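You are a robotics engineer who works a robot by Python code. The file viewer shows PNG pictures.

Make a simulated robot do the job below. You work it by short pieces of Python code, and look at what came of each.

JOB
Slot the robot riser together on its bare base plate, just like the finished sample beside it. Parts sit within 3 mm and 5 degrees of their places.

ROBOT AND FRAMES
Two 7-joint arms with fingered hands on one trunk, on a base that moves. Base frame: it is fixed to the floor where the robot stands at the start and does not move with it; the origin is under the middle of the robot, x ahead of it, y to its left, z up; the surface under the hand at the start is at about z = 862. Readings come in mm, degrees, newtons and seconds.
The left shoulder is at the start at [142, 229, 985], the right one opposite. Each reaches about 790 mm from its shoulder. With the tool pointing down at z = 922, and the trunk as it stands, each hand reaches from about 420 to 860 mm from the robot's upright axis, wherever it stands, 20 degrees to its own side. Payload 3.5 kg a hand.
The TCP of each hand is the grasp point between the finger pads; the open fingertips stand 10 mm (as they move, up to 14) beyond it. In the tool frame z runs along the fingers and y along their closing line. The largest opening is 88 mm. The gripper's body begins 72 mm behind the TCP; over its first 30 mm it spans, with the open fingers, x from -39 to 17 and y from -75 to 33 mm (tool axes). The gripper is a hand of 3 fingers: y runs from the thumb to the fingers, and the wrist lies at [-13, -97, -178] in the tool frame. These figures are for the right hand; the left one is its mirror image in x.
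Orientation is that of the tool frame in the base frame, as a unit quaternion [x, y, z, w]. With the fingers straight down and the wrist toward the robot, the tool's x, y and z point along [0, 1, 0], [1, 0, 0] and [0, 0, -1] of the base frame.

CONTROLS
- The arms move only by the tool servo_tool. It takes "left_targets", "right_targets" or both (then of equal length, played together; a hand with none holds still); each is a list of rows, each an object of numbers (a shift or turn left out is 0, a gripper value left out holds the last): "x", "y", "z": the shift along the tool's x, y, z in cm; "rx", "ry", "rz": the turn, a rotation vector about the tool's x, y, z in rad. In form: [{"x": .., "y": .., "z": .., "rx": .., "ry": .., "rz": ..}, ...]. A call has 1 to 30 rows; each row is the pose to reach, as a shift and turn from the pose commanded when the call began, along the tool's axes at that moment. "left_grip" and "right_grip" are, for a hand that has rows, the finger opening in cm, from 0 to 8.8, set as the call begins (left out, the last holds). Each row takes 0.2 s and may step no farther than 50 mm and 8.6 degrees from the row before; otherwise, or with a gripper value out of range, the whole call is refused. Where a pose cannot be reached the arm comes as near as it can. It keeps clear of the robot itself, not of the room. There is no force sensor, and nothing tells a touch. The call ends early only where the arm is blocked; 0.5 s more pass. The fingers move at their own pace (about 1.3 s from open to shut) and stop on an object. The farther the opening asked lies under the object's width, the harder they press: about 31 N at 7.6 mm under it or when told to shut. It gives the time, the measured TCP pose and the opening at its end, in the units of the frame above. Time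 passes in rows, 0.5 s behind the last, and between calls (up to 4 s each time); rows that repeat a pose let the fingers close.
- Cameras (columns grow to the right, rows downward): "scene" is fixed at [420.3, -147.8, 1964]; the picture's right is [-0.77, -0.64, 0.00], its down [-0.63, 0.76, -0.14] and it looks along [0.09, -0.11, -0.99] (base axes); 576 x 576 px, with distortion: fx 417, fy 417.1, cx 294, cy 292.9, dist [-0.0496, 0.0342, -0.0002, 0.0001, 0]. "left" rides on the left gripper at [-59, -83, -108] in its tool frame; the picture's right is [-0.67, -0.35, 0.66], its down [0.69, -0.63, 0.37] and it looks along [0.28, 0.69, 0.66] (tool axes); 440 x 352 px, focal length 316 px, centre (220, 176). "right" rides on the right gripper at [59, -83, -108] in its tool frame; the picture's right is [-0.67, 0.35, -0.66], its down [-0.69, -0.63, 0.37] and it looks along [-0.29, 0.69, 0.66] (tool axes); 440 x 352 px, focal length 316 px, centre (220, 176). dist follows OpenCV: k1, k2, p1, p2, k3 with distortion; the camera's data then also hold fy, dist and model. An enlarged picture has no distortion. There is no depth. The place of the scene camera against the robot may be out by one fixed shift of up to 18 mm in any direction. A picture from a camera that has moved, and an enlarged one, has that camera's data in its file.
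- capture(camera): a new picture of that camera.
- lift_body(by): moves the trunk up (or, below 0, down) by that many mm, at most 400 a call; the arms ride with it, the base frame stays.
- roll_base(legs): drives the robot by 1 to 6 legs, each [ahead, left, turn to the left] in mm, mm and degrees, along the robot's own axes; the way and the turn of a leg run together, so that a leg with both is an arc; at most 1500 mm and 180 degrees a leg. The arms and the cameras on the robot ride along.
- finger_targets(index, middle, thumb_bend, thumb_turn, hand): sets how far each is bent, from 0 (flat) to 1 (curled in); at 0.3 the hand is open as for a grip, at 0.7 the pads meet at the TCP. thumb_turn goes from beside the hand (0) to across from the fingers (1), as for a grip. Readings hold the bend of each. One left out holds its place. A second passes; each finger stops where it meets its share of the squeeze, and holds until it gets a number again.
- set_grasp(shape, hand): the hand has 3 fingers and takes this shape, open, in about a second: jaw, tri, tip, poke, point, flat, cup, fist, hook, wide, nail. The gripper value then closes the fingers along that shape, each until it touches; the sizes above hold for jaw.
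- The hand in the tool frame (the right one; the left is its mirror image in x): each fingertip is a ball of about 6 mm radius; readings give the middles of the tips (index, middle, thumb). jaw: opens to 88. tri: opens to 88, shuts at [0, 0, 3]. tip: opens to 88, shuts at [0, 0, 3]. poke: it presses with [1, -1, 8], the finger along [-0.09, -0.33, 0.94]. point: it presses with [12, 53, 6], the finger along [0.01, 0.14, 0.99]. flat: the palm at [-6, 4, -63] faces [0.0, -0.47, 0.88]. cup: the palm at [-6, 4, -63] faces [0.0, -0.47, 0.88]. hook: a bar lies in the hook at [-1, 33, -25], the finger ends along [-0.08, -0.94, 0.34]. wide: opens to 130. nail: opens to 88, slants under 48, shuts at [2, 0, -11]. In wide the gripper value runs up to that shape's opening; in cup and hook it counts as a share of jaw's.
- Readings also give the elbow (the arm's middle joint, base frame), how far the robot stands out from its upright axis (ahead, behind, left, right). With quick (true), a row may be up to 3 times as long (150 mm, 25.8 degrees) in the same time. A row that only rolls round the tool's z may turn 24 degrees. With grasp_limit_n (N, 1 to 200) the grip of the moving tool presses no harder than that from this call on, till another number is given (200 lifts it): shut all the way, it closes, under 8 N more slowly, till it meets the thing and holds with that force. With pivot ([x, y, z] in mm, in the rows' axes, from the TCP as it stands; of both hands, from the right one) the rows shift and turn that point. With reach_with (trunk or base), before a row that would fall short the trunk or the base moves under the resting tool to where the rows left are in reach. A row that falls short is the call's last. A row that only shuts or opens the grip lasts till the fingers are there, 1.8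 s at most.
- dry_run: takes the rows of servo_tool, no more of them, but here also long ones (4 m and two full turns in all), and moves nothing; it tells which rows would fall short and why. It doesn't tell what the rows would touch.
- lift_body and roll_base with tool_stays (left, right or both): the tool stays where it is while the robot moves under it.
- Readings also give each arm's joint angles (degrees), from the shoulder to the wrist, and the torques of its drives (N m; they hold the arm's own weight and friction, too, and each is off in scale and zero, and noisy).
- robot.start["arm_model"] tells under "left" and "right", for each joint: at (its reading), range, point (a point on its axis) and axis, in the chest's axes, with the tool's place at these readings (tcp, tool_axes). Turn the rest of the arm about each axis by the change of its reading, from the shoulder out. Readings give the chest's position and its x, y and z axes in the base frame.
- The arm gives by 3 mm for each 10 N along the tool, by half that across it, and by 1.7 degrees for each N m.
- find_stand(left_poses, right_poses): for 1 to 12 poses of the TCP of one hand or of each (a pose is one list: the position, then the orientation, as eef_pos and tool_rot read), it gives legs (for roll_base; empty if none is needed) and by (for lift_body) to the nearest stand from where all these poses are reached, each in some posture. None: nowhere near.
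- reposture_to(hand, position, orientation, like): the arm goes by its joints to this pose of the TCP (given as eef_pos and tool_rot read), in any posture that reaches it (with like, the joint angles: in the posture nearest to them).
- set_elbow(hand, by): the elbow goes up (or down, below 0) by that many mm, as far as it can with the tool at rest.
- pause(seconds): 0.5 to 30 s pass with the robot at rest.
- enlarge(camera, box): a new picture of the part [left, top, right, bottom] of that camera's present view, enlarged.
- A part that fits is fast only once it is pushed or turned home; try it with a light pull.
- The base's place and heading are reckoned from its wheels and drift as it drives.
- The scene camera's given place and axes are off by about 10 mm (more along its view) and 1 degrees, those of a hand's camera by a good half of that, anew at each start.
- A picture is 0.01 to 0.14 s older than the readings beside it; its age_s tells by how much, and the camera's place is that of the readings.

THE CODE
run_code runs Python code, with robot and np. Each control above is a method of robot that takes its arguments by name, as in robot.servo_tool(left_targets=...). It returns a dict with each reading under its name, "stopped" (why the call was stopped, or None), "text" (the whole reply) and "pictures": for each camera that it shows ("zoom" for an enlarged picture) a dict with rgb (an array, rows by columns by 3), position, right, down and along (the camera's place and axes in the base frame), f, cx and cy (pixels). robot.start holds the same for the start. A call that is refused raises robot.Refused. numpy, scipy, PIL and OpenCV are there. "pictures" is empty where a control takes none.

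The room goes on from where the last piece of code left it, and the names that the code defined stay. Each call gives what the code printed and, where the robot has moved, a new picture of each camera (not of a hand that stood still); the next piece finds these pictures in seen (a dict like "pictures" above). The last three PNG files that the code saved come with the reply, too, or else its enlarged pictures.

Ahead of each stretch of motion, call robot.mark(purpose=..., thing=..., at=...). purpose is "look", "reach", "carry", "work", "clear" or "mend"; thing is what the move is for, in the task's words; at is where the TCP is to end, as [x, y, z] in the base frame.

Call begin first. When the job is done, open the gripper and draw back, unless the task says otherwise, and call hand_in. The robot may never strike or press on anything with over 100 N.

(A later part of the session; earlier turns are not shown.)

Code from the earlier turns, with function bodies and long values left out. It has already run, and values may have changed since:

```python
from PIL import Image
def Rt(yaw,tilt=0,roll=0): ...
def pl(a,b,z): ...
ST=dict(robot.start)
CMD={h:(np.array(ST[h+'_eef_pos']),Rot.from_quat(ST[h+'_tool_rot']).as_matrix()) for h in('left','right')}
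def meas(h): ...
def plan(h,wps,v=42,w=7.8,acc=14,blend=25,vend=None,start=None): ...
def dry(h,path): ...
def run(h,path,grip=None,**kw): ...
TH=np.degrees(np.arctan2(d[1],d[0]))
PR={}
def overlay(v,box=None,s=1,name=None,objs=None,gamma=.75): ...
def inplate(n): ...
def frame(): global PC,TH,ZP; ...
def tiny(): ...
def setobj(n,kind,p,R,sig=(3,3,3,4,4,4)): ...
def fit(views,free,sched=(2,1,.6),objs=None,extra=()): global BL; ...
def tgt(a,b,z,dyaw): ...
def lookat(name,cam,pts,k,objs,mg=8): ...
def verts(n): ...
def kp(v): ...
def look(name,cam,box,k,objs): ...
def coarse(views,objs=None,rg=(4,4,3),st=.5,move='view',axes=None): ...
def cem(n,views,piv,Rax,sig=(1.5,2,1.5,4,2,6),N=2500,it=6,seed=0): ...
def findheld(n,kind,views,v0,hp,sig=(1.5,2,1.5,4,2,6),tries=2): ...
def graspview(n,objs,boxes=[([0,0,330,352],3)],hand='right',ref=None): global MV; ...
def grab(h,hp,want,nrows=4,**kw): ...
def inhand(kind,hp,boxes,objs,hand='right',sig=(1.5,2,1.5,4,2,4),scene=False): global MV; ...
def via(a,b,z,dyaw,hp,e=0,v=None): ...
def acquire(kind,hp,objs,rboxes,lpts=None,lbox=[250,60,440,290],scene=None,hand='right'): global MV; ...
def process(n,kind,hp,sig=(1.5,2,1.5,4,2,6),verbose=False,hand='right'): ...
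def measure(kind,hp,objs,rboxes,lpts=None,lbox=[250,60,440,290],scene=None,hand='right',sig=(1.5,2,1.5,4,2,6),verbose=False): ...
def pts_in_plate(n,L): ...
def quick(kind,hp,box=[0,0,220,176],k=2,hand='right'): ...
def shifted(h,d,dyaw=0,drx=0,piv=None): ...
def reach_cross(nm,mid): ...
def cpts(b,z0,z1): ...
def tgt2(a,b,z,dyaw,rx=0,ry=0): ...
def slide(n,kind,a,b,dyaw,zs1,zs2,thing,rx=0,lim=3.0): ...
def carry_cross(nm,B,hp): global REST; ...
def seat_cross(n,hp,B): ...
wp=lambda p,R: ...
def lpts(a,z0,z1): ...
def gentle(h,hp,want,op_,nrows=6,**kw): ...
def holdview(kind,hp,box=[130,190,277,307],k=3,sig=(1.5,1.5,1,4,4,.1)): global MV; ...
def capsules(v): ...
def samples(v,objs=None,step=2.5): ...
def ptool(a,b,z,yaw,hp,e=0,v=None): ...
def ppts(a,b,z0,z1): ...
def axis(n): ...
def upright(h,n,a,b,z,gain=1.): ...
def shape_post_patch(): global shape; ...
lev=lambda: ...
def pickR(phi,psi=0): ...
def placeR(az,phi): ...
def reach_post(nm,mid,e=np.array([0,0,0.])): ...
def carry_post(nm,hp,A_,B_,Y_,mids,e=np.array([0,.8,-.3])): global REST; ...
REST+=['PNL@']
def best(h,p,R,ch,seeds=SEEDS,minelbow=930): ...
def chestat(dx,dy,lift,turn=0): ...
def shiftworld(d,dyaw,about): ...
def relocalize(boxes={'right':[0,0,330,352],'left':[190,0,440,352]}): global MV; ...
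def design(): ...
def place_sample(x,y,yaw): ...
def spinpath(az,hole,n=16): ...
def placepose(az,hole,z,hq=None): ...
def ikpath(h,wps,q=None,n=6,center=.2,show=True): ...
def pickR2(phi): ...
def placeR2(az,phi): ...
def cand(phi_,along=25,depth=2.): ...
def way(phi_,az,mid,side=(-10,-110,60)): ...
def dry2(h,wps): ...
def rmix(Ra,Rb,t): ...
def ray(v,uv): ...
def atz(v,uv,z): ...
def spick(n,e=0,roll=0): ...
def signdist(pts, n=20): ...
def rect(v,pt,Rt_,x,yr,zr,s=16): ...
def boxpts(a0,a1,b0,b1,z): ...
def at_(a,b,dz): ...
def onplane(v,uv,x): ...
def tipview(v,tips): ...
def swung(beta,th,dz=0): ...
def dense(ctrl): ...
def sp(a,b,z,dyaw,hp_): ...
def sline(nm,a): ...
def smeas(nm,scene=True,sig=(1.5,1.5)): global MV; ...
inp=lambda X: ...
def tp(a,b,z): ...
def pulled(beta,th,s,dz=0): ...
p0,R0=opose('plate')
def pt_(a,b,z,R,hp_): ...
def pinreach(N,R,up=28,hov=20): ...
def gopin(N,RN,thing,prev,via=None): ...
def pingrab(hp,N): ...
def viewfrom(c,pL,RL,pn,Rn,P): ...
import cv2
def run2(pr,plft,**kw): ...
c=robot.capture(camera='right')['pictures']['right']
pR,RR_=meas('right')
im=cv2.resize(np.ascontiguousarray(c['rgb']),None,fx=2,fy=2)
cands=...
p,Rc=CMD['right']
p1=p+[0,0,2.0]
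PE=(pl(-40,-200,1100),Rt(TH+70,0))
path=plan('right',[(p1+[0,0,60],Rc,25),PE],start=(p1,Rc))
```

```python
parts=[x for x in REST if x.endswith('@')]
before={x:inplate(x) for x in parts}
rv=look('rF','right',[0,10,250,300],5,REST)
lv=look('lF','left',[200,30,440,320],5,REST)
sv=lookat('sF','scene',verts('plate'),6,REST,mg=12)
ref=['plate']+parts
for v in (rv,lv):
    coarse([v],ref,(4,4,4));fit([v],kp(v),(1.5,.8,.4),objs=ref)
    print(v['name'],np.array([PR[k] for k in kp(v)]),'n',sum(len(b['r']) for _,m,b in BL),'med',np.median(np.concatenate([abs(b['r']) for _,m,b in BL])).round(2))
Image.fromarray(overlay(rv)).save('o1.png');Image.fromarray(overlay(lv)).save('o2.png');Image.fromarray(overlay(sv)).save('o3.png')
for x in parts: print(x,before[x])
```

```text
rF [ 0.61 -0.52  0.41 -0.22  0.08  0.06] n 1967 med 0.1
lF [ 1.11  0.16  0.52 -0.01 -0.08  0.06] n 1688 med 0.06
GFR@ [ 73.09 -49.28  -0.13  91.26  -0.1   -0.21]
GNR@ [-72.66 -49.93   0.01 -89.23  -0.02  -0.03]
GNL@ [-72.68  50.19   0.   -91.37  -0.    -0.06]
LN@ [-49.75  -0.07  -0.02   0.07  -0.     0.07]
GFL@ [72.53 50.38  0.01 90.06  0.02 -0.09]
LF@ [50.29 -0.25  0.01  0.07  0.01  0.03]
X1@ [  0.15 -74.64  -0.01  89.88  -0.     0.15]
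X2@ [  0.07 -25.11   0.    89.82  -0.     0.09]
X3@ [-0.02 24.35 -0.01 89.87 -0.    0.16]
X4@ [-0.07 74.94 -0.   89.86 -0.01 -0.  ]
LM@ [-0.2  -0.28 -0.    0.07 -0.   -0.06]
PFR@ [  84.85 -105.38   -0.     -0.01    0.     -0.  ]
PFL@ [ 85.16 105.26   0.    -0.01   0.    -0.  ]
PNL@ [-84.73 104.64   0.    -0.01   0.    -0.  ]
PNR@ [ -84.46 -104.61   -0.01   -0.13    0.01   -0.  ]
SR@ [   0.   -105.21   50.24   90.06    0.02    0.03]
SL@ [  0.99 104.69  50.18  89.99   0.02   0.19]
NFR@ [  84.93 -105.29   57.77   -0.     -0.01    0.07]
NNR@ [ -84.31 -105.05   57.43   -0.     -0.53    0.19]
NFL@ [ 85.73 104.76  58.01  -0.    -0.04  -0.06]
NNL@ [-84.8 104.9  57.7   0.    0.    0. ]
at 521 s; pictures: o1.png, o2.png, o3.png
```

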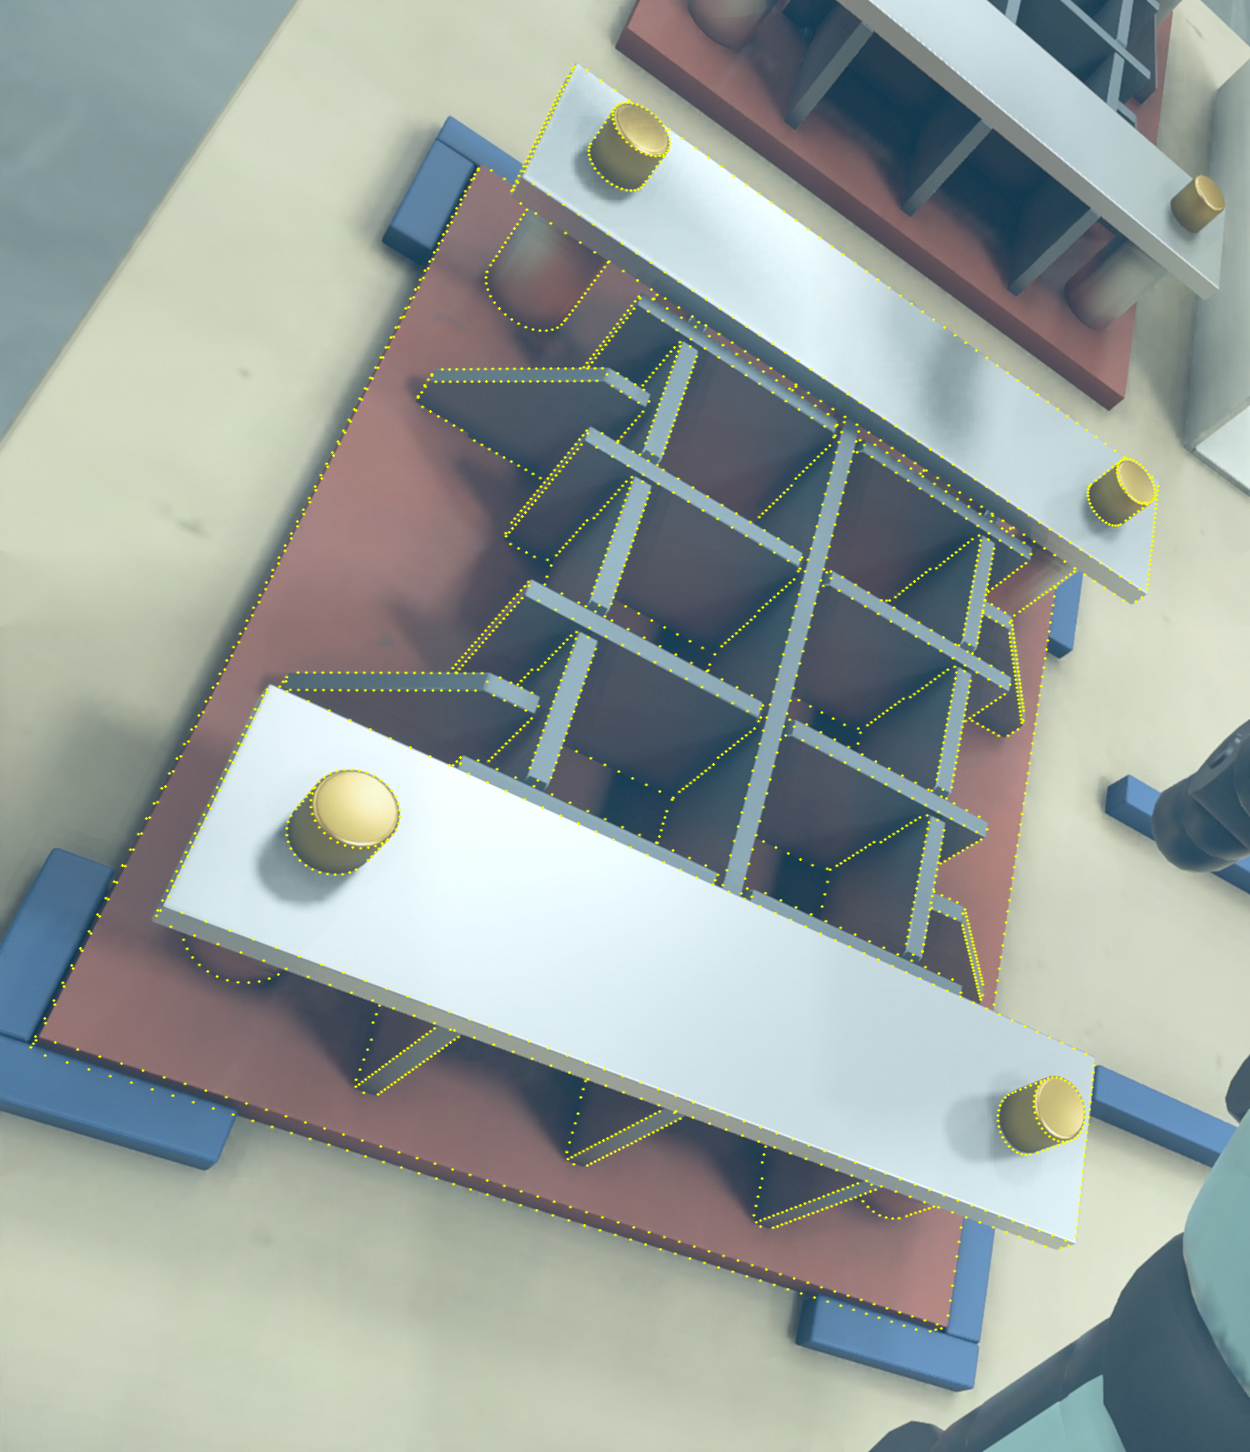

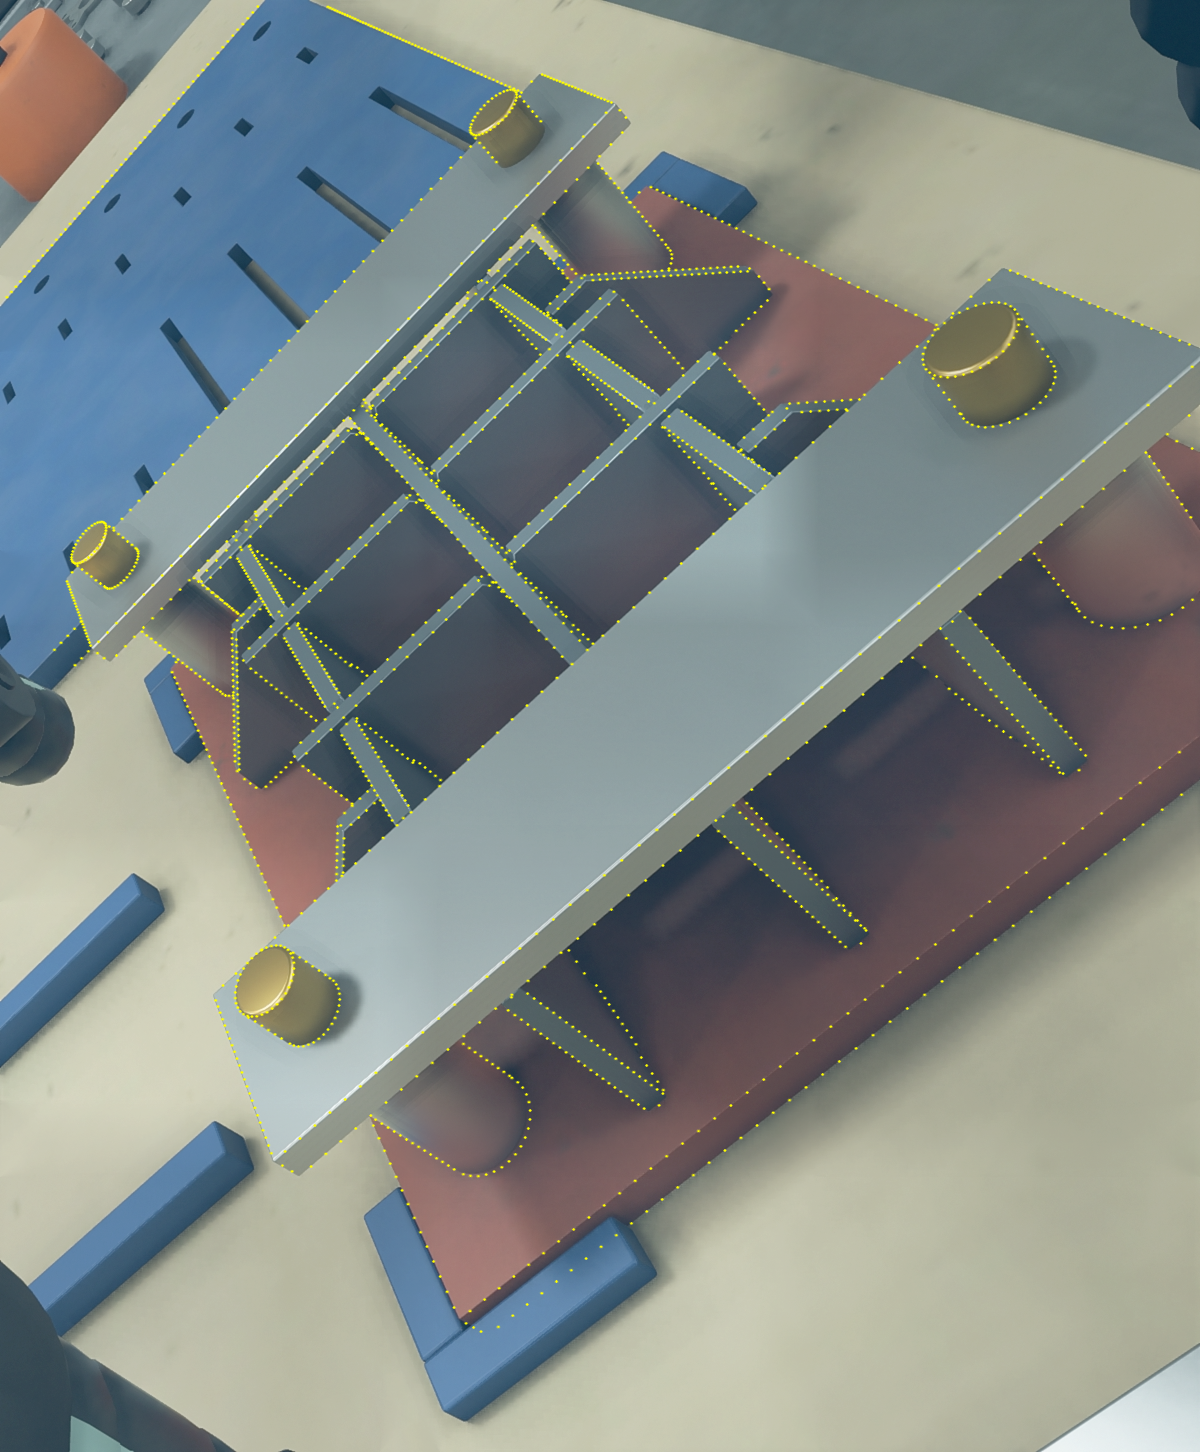

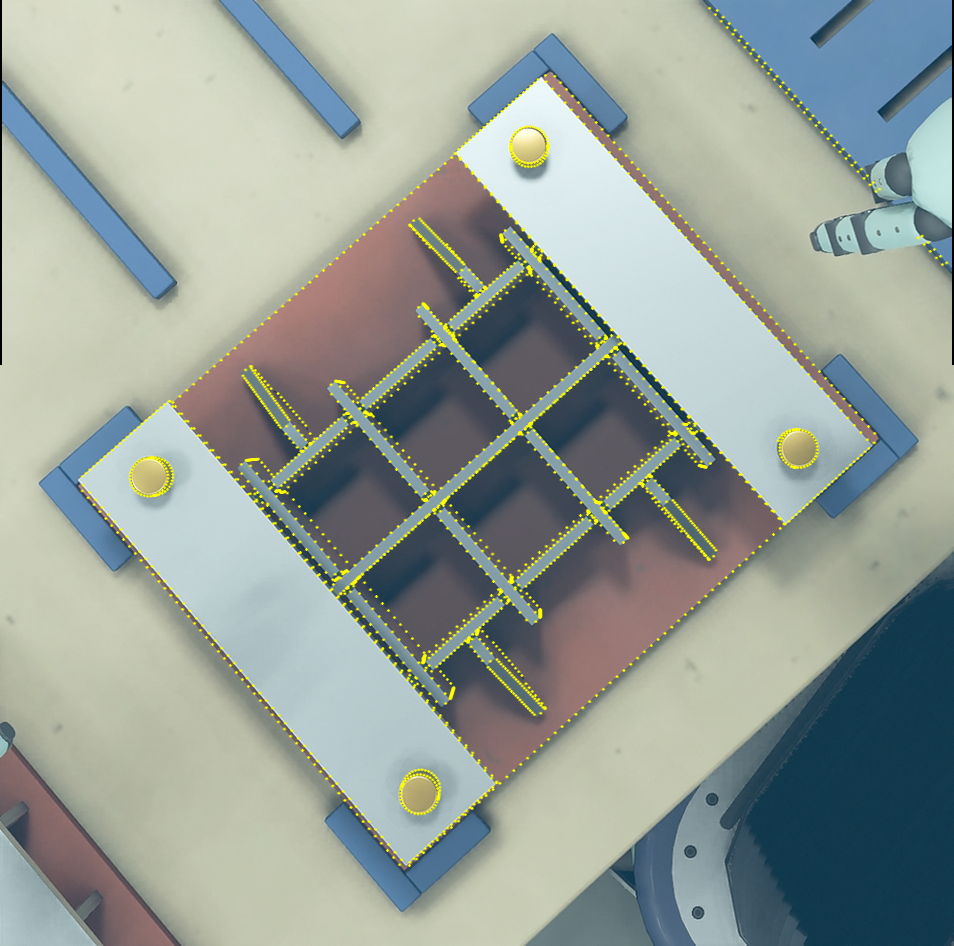

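```python
for x in ['NFR@','NNR@','NFL@','NNL@','SR@','SL@']:
    ks=[f'{x}.{k}' for k in (('x','y','z','rx','ry') if x[0]=='N' else ('x','y','z','yaw','rx','ry'))]
    fit([rv,lv],ks,(1,.6,.4),objs=[x]);print(x,inplate(x))
s0=robot.start['pictures']['scene']['rgb'];s1=robot.capture(camera='scene')['pictures']['scene']['rgb']
Image.fromarray(cv2.resize(np.hstack([s0,s1]),None,fx=1.7,fy=1.7,interpolation=cv2.INTER_CUBIC)).save('o1.png')
print(ST['right_opening'],ST['left_opening'])
```

```text
NFR@ [  84.93 -104.9    57.9    -0.      0.02    0.31]
NNR@ [ -84.29 -104.96   57.53   -0.     -0.95    0.16]
NFL@ [ 85.86 104.49  57.74  -0.    -0.08  -0.02]
NNL@ [-84.77 104.9   57.79  -0.    -0.36  -0.22]
SR@ [  -0.13 -105.26   50.26   90.08   -0.05   -0.03]
SL@ [  0.97 104.71  50.18  90.01   0.02   0.13]
80.9 87.5
at 523 s; pictures: o1.png
```

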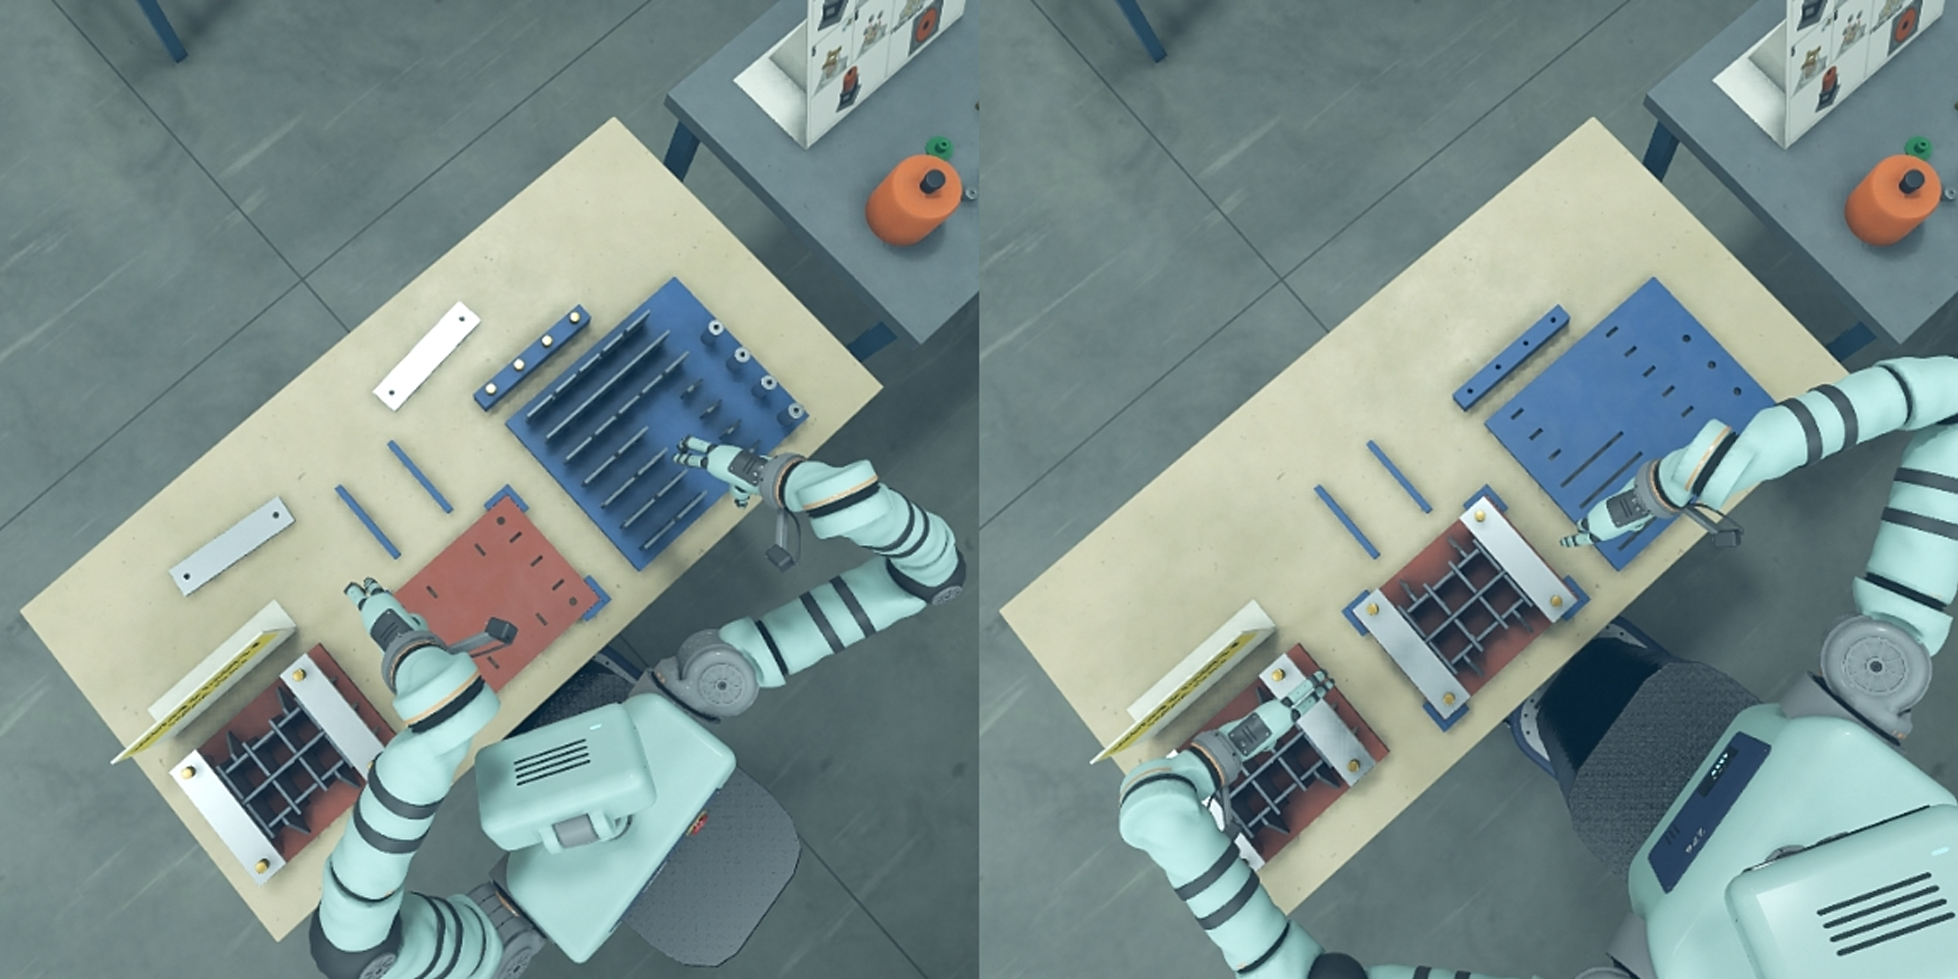

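Request:
hand_in()

```text
Handed in.
```

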